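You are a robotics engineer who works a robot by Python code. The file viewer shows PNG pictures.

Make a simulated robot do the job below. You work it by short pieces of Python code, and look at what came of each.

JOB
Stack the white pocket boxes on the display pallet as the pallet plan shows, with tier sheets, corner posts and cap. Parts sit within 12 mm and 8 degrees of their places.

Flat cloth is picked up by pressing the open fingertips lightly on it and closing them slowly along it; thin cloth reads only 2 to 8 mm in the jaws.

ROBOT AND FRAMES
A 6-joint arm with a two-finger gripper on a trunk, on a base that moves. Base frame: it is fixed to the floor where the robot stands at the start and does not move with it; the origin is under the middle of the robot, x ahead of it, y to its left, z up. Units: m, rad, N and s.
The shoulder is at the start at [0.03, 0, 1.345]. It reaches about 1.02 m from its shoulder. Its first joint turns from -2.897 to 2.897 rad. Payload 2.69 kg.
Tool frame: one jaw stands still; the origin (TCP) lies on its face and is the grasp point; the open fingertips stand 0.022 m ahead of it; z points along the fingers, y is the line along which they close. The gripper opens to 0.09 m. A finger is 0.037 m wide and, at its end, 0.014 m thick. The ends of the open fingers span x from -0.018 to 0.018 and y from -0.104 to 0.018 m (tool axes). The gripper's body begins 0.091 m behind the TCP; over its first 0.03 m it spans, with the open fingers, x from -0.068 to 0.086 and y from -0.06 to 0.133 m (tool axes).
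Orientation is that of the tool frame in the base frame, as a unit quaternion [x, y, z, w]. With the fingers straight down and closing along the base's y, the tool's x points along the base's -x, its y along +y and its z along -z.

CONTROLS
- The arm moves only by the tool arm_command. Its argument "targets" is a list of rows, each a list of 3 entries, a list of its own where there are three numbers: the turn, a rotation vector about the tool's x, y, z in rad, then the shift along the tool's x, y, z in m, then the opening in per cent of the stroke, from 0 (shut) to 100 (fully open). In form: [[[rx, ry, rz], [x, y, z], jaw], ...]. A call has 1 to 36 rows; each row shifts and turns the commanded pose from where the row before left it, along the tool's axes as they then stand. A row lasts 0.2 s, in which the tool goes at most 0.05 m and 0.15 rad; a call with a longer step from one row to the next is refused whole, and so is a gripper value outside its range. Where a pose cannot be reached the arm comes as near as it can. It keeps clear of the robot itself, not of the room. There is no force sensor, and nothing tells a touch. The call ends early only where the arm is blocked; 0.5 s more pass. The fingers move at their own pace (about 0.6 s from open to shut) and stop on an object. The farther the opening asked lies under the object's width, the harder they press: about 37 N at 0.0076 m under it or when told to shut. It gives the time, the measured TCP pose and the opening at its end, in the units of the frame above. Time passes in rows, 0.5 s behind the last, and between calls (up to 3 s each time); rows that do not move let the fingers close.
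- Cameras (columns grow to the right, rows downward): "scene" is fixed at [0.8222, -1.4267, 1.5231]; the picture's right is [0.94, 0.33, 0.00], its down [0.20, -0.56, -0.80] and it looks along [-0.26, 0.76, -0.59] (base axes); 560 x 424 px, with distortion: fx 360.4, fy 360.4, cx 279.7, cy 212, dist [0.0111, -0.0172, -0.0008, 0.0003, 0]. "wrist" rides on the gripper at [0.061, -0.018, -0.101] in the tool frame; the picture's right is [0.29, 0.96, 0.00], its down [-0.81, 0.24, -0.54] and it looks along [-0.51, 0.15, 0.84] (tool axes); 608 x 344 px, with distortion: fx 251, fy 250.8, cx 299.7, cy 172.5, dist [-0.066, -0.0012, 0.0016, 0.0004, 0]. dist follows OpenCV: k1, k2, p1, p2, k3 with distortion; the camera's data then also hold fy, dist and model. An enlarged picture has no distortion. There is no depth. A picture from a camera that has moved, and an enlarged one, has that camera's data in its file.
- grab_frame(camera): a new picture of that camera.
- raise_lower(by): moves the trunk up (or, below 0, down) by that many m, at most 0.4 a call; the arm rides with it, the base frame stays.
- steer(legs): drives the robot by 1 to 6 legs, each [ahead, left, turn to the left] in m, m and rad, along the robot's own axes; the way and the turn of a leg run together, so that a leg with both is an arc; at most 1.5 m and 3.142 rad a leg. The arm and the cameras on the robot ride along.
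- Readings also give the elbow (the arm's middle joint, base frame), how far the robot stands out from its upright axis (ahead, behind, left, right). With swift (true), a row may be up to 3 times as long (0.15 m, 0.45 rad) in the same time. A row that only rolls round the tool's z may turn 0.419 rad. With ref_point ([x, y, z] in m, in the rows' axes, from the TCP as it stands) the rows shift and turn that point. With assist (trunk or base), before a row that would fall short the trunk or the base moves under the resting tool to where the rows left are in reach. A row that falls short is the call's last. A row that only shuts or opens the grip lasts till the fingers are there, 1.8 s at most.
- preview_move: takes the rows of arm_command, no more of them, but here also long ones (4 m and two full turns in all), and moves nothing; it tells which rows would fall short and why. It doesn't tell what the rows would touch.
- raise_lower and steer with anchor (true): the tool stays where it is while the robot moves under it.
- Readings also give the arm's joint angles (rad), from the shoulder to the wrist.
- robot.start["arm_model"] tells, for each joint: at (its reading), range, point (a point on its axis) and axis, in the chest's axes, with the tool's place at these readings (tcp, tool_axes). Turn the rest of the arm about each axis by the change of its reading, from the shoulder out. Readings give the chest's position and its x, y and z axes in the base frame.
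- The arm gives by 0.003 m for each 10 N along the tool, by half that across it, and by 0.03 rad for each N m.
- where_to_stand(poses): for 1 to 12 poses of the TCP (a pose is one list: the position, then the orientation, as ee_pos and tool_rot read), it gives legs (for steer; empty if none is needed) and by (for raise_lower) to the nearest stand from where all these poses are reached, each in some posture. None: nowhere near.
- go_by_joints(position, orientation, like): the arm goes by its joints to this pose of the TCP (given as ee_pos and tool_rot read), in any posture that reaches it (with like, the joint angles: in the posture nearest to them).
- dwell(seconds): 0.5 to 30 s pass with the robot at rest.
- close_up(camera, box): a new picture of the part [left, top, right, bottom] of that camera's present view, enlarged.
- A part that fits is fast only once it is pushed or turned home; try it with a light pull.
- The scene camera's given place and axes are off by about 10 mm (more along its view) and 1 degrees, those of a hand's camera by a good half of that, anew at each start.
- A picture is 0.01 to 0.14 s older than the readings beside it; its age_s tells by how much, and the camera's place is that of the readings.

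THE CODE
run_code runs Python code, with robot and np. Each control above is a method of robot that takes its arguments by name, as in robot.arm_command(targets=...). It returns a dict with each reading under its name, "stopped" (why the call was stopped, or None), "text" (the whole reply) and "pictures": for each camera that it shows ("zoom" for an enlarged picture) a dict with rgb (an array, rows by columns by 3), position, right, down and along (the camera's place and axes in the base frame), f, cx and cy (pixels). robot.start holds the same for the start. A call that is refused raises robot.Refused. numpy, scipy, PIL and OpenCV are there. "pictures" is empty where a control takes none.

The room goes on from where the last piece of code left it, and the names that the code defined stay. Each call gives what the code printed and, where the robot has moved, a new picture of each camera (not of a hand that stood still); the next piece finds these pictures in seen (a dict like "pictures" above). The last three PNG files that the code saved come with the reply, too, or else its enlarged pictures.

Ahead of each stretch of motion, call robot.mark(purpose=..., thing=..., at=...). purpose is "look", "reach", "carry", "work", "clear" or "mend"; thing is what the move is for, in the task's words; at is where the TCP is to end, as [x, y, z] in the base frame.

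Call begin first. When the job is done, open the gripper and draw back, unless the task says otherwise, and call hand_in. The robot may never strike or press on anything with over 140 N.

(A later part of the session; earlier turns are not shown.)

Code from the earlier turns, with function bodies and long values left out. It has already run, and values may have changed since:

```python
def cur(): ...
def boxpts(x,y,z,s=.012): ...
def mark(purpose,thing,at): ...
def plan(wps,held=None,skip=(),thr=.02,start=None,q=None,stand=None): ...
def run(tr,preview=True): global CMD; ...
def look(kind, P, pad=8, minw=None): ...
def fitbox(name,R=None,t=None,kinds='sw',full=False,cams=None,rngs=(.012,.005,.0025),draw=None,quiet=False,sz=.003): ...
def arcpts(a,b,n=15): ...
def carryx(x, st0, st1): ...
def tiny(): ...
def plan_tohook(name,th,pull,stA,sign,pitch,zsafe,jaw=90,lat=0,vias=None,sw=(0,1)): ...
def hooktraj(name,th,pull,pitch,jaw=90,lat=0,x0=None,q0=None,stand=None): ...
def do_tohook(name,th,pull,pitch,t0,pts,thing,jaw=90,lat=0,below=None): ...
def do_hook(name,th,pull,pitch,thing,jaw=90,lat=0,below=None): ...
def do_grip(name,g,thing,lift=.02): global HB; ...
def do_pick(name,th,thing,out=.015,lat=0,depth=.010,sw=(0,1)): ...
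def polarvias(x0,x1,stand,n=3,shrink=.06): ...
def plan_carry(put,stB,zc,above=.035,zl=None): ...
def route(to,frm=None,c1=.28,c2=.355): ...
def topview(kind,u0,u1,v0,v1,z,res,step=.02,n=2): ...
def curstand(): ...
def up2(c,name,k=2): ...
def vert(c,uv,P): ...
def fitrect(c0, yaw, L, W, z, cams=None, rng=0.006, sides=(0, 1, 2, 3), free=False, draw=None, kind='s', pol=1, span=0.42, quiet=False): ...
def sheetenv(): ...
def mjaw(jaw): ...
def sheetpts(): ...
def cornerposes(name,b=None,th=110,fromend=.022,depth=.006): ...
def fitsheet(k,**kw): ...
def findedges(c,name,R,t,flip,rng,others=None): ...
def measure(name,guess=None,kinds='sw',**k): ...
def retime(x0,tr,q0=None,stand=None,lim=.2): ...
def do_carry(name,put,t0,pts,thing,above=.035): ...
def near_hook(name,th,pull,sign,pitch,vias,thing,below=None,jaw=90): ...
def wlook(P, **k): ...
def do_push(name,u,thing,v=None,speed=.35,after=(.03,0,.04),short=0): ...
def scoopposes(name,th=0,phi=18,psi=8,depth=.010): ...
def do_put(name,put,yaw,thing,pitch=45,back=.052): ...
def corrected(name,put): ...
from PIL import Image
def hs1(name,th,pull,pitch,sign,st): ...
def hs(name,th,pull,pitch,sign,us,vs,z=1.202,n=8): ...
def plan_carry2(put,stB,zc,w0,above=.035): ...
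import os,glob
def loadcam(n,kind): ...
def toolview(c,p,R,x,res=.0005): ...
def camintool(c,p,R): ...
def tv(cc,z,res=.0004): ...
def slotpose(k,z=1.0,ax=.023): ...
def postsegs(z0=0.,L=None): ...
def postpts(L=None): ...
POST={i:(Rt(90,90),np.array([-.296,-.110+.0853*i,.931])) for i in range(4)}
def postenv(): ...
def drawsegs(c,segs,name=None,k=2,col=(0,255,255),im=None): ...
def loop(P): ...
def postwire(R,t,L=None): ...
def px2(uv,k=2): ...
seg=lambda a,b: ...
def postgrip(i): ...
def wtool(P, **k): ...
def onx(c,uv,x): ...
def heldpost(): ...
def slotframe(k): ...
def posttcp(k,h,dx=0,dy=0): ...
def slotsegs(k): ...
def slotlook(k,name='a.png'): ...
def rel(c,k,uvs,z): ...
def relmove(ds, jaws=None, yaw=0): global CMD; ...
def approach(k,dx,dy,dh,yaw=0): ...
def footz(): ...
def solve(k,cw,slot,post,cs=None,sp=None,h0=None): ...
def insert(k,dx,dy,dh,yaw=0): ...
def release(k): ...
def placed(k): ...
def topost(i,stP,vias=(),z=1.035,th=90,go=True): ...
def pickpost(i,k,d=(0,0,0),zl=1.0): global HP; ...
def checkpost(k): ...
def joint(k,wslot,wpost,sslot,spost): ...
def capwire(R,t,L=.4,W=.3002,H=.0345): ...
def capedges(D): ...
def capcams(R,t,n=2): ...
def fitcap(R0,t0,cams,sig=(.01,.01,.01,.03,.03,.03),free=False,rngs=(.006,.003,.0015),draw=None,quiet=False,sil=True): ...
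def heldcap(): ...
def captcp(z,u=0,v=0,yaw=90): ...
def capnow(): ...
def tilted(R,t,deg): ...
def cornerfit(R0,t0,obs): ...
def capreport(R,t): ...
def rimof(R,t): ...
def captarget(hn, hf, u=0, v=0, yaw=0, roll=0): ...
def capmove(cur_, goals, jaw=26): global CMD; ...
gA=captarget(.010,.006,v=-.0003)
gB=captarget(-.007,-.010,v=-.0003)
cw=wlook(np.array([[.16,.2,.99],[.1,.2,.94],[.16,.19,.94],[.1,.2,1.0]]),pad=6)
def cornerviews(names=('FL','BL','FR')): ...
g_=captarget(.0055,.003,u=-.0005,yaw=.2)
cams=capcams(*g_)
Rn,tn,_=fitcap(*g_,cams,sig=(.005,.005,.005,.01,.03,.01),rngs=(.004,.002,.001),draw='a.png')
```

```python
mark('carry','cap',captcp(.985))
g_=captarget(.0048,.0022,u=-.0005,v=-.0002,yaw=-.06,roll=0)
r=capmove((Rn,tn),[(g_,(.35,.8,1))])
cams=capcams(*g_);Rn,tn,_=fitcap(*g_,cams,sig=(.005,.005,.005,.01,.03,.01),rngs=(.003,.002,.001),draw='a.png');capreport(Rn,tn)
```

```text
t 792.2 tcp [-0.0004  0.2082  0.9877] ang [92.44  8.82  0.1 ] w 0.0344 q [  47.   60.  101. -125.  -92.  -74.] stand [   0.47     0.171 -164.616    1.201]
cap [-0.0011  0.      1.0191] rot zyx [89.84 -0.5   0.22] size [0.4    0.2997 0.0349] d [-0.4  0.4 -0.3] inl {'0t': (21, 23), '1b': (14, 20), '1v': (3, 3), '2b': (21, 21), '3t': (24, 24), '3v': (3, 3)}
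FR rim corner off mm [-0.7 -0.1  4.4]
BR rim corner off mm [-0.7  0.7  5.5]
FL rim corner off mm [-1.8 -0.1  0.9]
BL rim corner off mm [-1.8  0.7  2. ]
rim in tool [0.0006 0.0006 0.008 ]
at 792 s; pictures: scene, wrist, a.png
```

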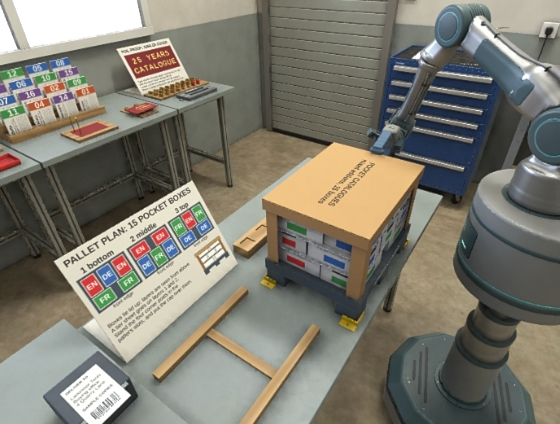

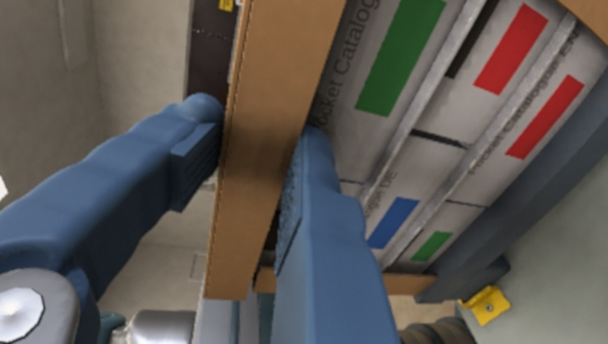

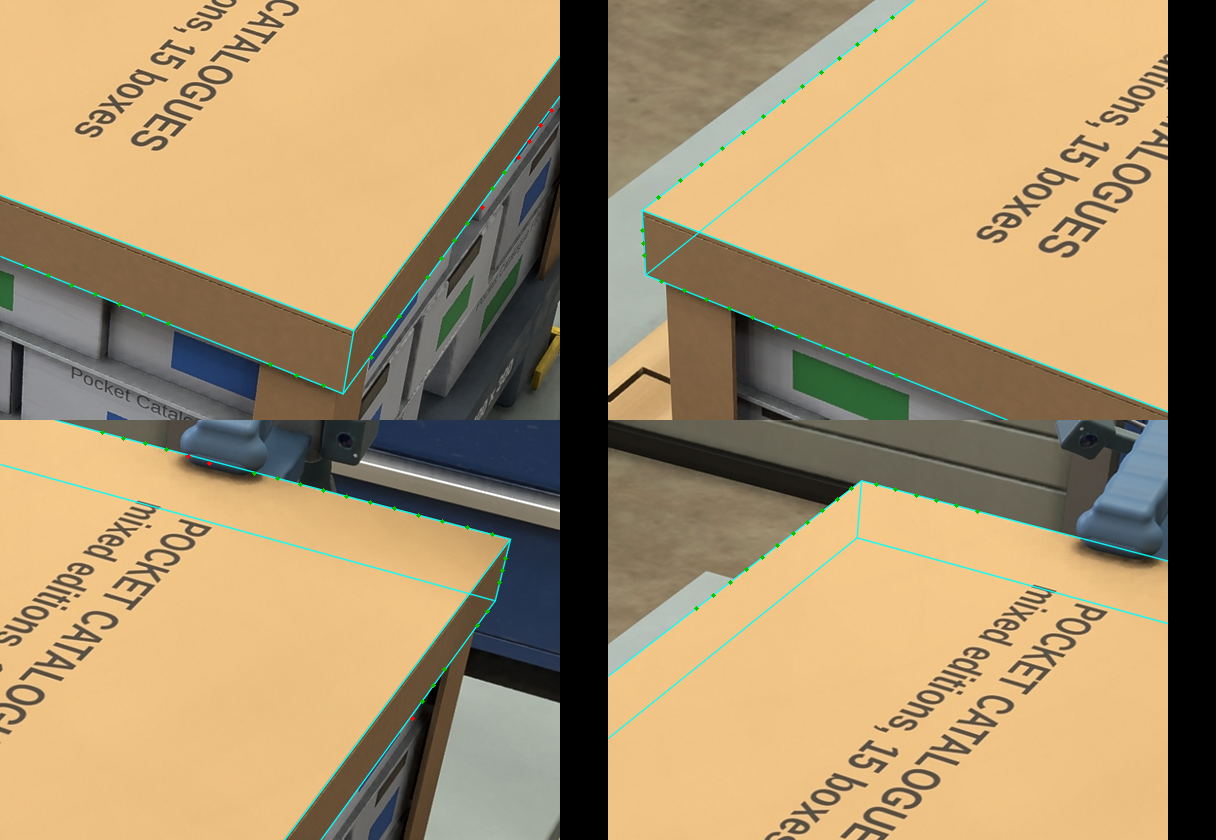

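```python
r=relmove([np.array(d) for d in([.0007,-.0004,-.0005],[.0002,-.0001,-.002],[0,0,-.0035],[0,0,-.004],[0,0,-.002])])
g_=(Rn,tn+[.0009,-.0005,-.012]);cams=capcams(*g_);Rn,tn,_=fitcap(*g_,cams,sig=(.005,.005,.005,.01,.03,.01),rngs=(.003,.002,.001),draw='a.png');capreport(Rn,tn)
```

```text
t 793.6 tcp [0.0018 0.2083 0.9766] ang [92.46  8.84  0.26] w 0.0344 q [  47.   62.  100. -125.  -92.  -75.] stand [   0.469    0.171 -164.616    1.201]
cap [-0.0007 -0.0012  1.0072] rot zyx [89.87 -0.52  0.19] size [0.4    0.2997 0.0349] d [-0.5 -0.7  0.2] inl {'0t': (24, 24), '1b': (19, 21), '1v': (3, 3), '2b': (24, 24), '3t': (24, 24), '3v': (3, 3)}
FR rim corner off mm [-0.4 -1.2 -7.3]
BR rim corner off mm [-0.4 -0.6 -6.4]
FL rim corner off mm [ -1.2  -1.2 -11. ]
BL rim corner off mm [ -1.2  -0.6 -10. ]
rim in tool [0.0026 0.001  0.0094]
at 794 s; pictures: scene, wrist, a.png
```

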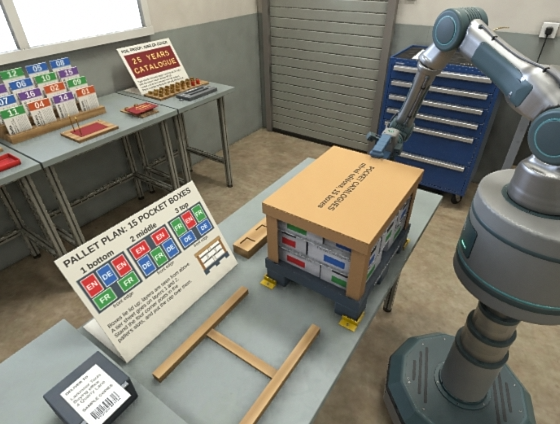

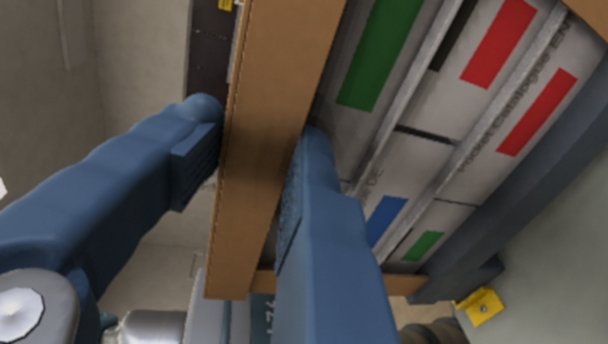

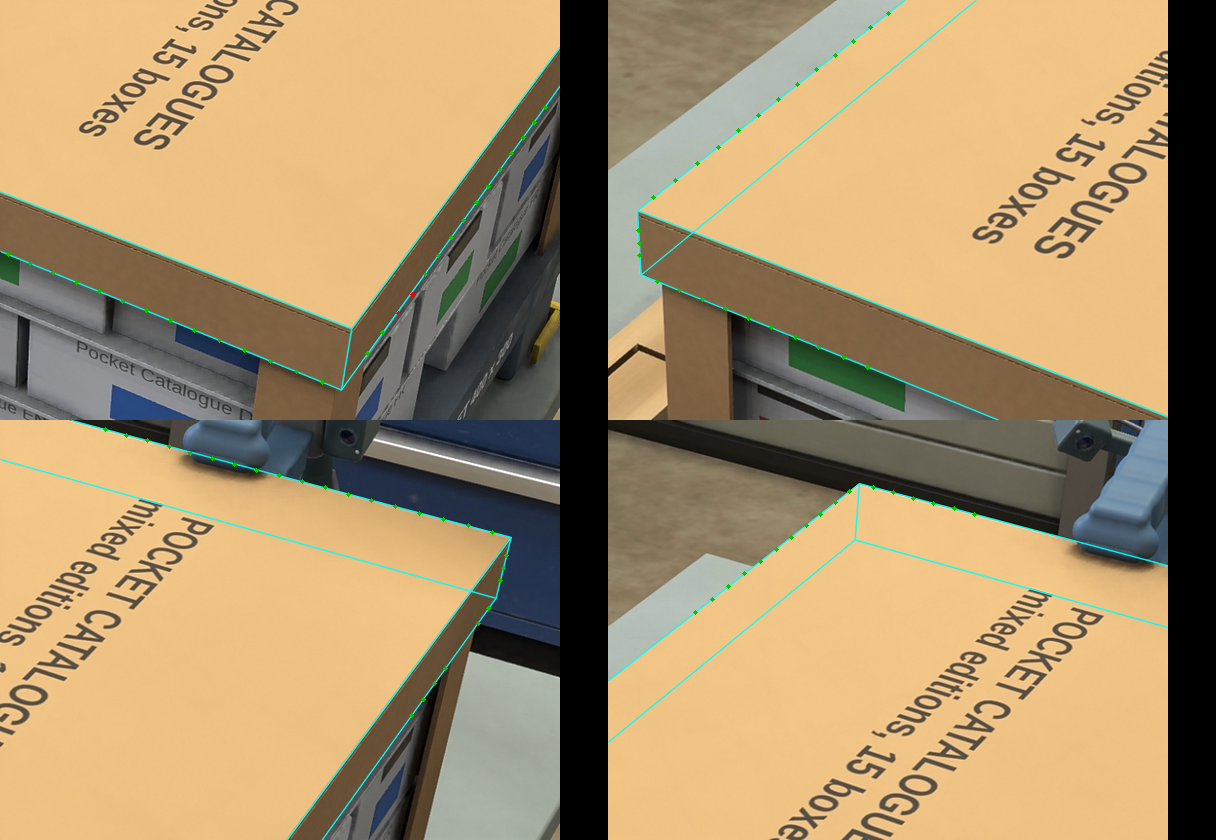

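```python
g_=captarget(-.0305,-.0307,u=0,v=0,yaw=-.05,roll=0)
r=capmove((Rn,tn),[(g_,(.08,.27,.52,.77,.94,1))])
cams=capcams(*g_);Rn,tn,_=fitcap(*g_,cams,sig=(.005,.005,.005,.01,.03,.01),rngs=(.003,.002,.001),draw='a.png');capreport(Rn,tn)
assert tn[2]<.9885
Z=np.zeros(3);mark('clear','cap',cur()[0]+[0,.08,.01])
r=relmove([Z,Z,Z,np.array([0,0,-.0015]),np.array([0,0,-.0015]),np.array([0,.004,0]),np.array([0,.012,.0]),np.array([0,.022,.001]),np.array([0,.026,.005]),np.array([0,.014,.005])],[42,58,58,60,62,64,68,72,76,80])
cams=capcams(*g_);Rn,tn,_=fitcap(*g_,cams,sig=(.005,.005,.005,.01,.03,.01),rngs=(.003,.002,.001),draw='a.png');capreport(Rn,tn)
```

```text
t 794.9 tcp [0.0025 0.2075 0.953 ] ang [92.55  8.2   0.42] w 0.0344 q [  47.   65.   98. -125.  -91.  -76.] stand [   0.469    0.171 -164.616    1.201]
cap [ 0.0009 -0.0001  0.9854] rot zyx [89.89 -0.03 -0.11] size [0.4    0.2997 0.0349] d [ 1.  -0.1  0.1] inl {'0t': (22, 23), '1b': (16, 19), '1v': (3, 3), '2b': (24, 24), '3t': (24, 24), '3v': (3, 3)}
FR rim corner off mm [  1.3  -0.4 -30.2]
BR rim corner off mm [  1.3   0.2 -30.7]
FL rim corner off mm [  0.5  -0.4 -30.4]
BL rim corner off mm [  0.5   0.2 -30.9]
rim in tool [0.0015 0.0013 0.0078]
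t 797.9 tcp [0.0017 0.2863 0.9606] ang [92.66  8.09  0.85] w 0.0716 q [  54.   67.   89. -131.  -97.  -72.] stand [   0.47     0.171 -164.616    1.201]
cap [ 0.0007 -0.0006  0.985 ] rot zyx [89.87 -0.01 -0.04] size [0.4    0.2997 0.0349] d [ 0.9 -0.5 -0.3] inl {'0t': (24, 24), '1b': (17, 19), '1v': (3, 3), '2b': (24, 24), '3t': (24, 24), '3v': (3, 3)}
FR rim corner off mm [  1.2  -0.9 -30.8]
BR rim corner off mm [  1.2  -0.2 -31. ]
FL rim corner off mm [  0.3  -0.9 -30.9]
BL rim corner off mm [  0.3  -0.2 -31.1]
rim in tool [ 0.0045 -0.0019  0.0874]
at 798 s; pictures: scene, wrist, a.png
```

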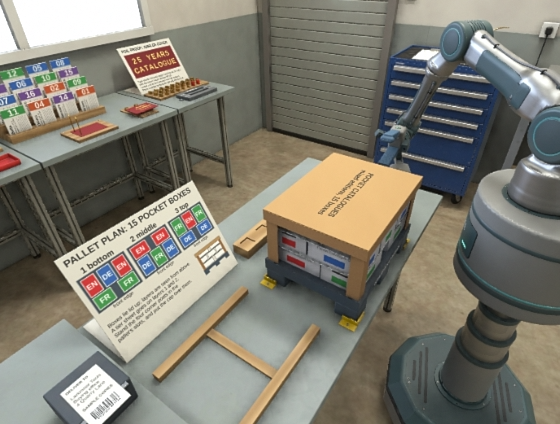

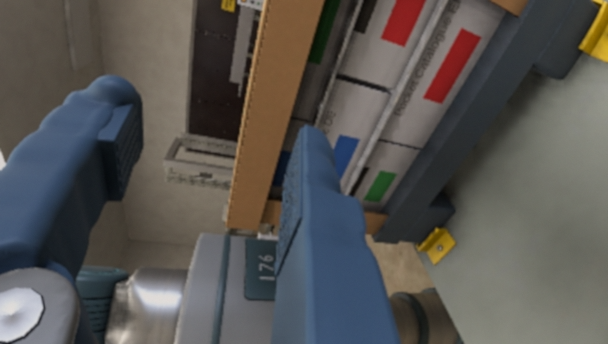

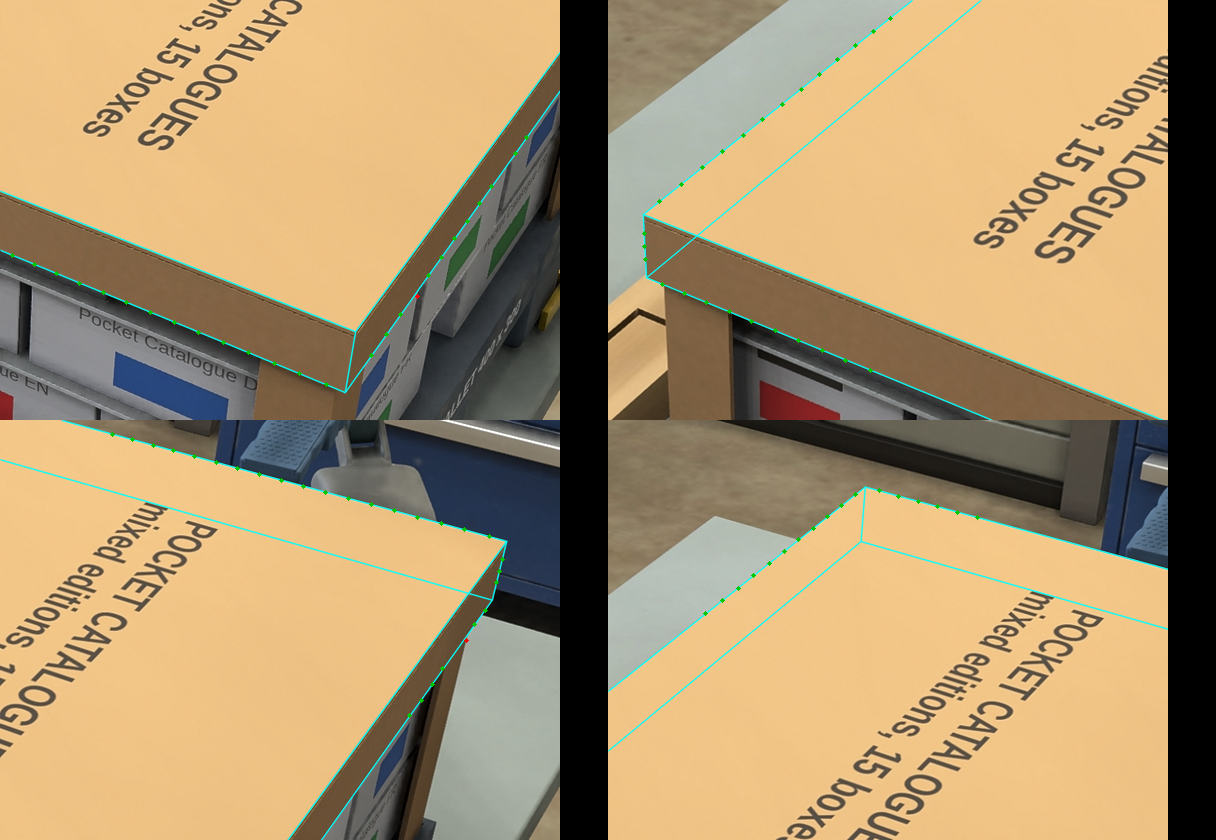

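```python
x1=np.array([.02,.37,1.04,92.6,8,0,100]);mark('clear','cap',x1)
tr=plan([(x1,.8,.3)],thr=.04);r=run(tr)
for k in('EN1','FR1','FR2','EN3','DE2','FR3','DE3'):
    try:fitbox(k,kinds='s',rngs=(.004,.002))
    except Exception as e:print(k,e)
c=look('s',boxpts((-.16,.16),(-.21,.21),(.72,.99)),pad=6);up2(c,'a.png')
c=wlook(boxpts((-.16,.16),(.17,.21),(.78,.99)),pad=6);up2(c,'b.png')
im0=np.array(Image.open('pics/001_scene.png').convert('RGB')) if os.path.exists('pics/001_scene.png') else robot.start['pictures']['scene']['rgb']
Image.fromarray(np.hstack([im0,robot.grab_frame(camera='scene')['pictures']['scene']['rgb']])).save('n.png')
```

```text
5 rows err 0.0000 q_end [  61.   62.   84. -136. -108.  -67.] margins [103.  51.  59.  28.   7. 101.] min|j6| 99 maxstep 0.05
t 799.2 tcp [0.0208 0.3693 1.0382] ang [92.5   8.13 -0.23] w 0.0893 q [  61.   61.   85. -136. -107.  -67.] stand [   0.469    0.172 -164.616    1.201]
  err mm [ 0.8 -0.7 -1.8] deg [ 0.12  0.23 -0.07]
EN1 at [-0.0574 -0.1235  0.8047] yaw -179.72 tilt [0. 0.] d [-0.5  0.2  0. ] n [28] res mm 0.05
FR1 at [ 0.0796 -0.1023  0.8047] yaw -90.48 tilt [-0.  0.] d [ 1.5 -0.2  0. ] n [48] res mm 0.06
FR2 at [0.0781 0.1027 0.8047] yaw -89.14 tilt [0. 0.] d [0. 0. 0.] n [0] res mm -1.00
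EN3 at [-0.081  -0.101   0.8648] yaw -89.77 tilt [0. 0.] d [-1.  -0.3  0. ] n [28] res mm 0.02
DE2 at [ 0.0591 -0.1243  0.8648] yaw 0.21 tilt [ 0. -0.] d [-0.5 -0.5  0. ] n [46] res mm 0.08
FR3 at [ 0.0596 -0.0004  0.8648] yaw 179.75 tilt [0. 0.] d [0. 0. 0.] n [0] res mm -1.00
DE3 at [0.0577 0.1267 0.8648] yaw 0.38 tilt [0. 0.] d [0. 0. 0.] n [0] res mm -1.00
at 799 s; pictures: scene, wrist, a.png, b.png, n.png
```

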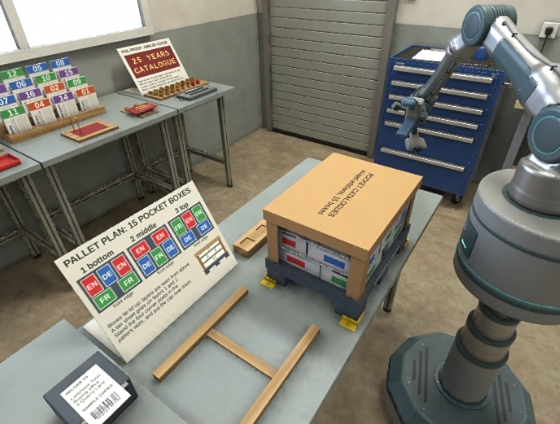

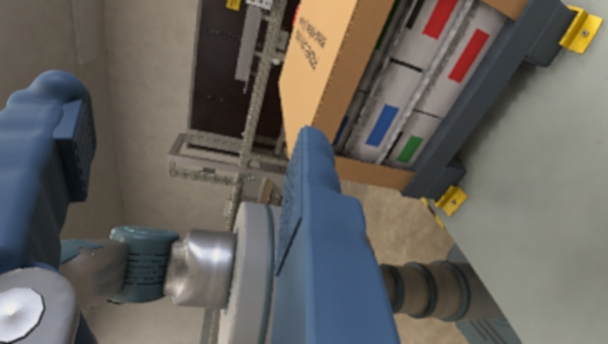

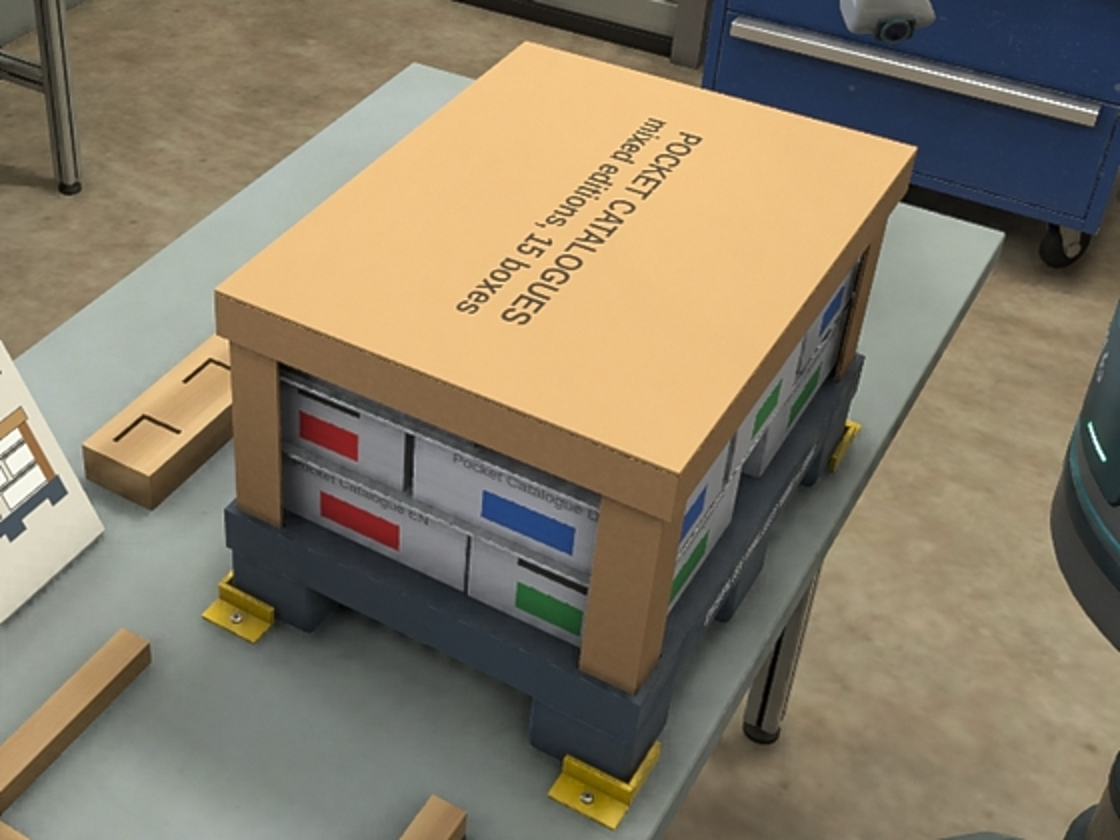

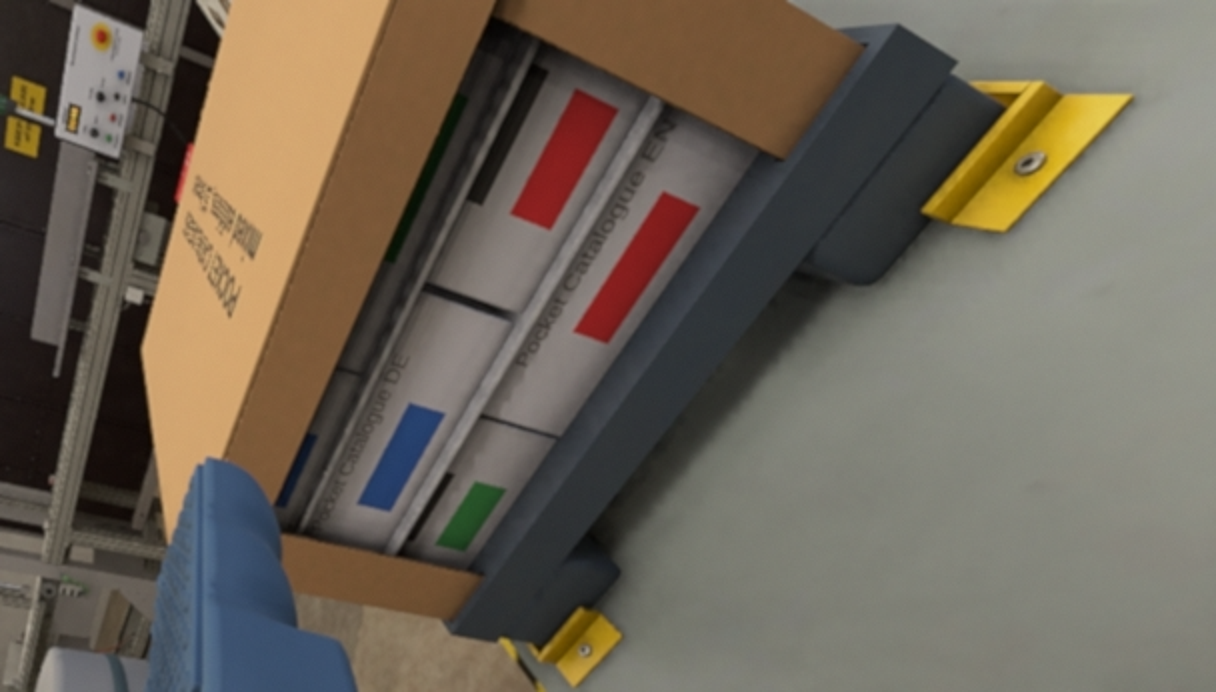

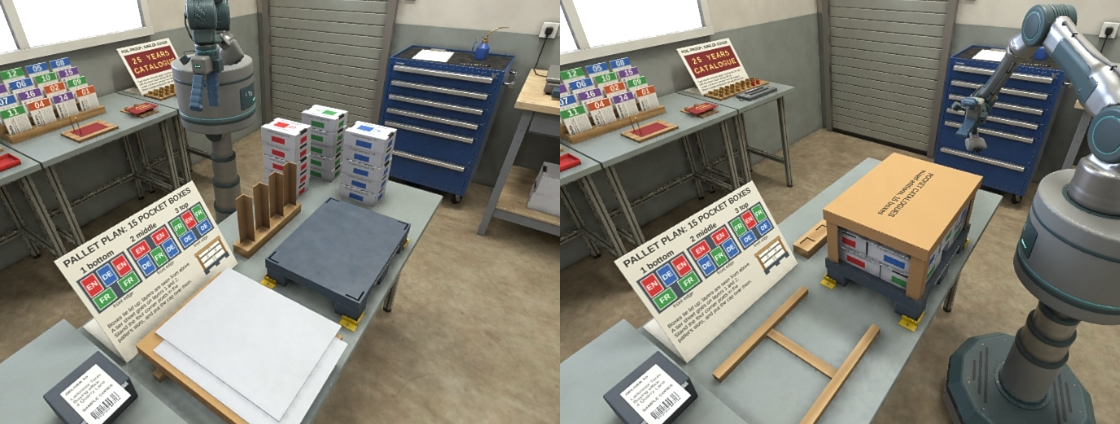

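Request:
hand_in()

```text
Handed in.
```

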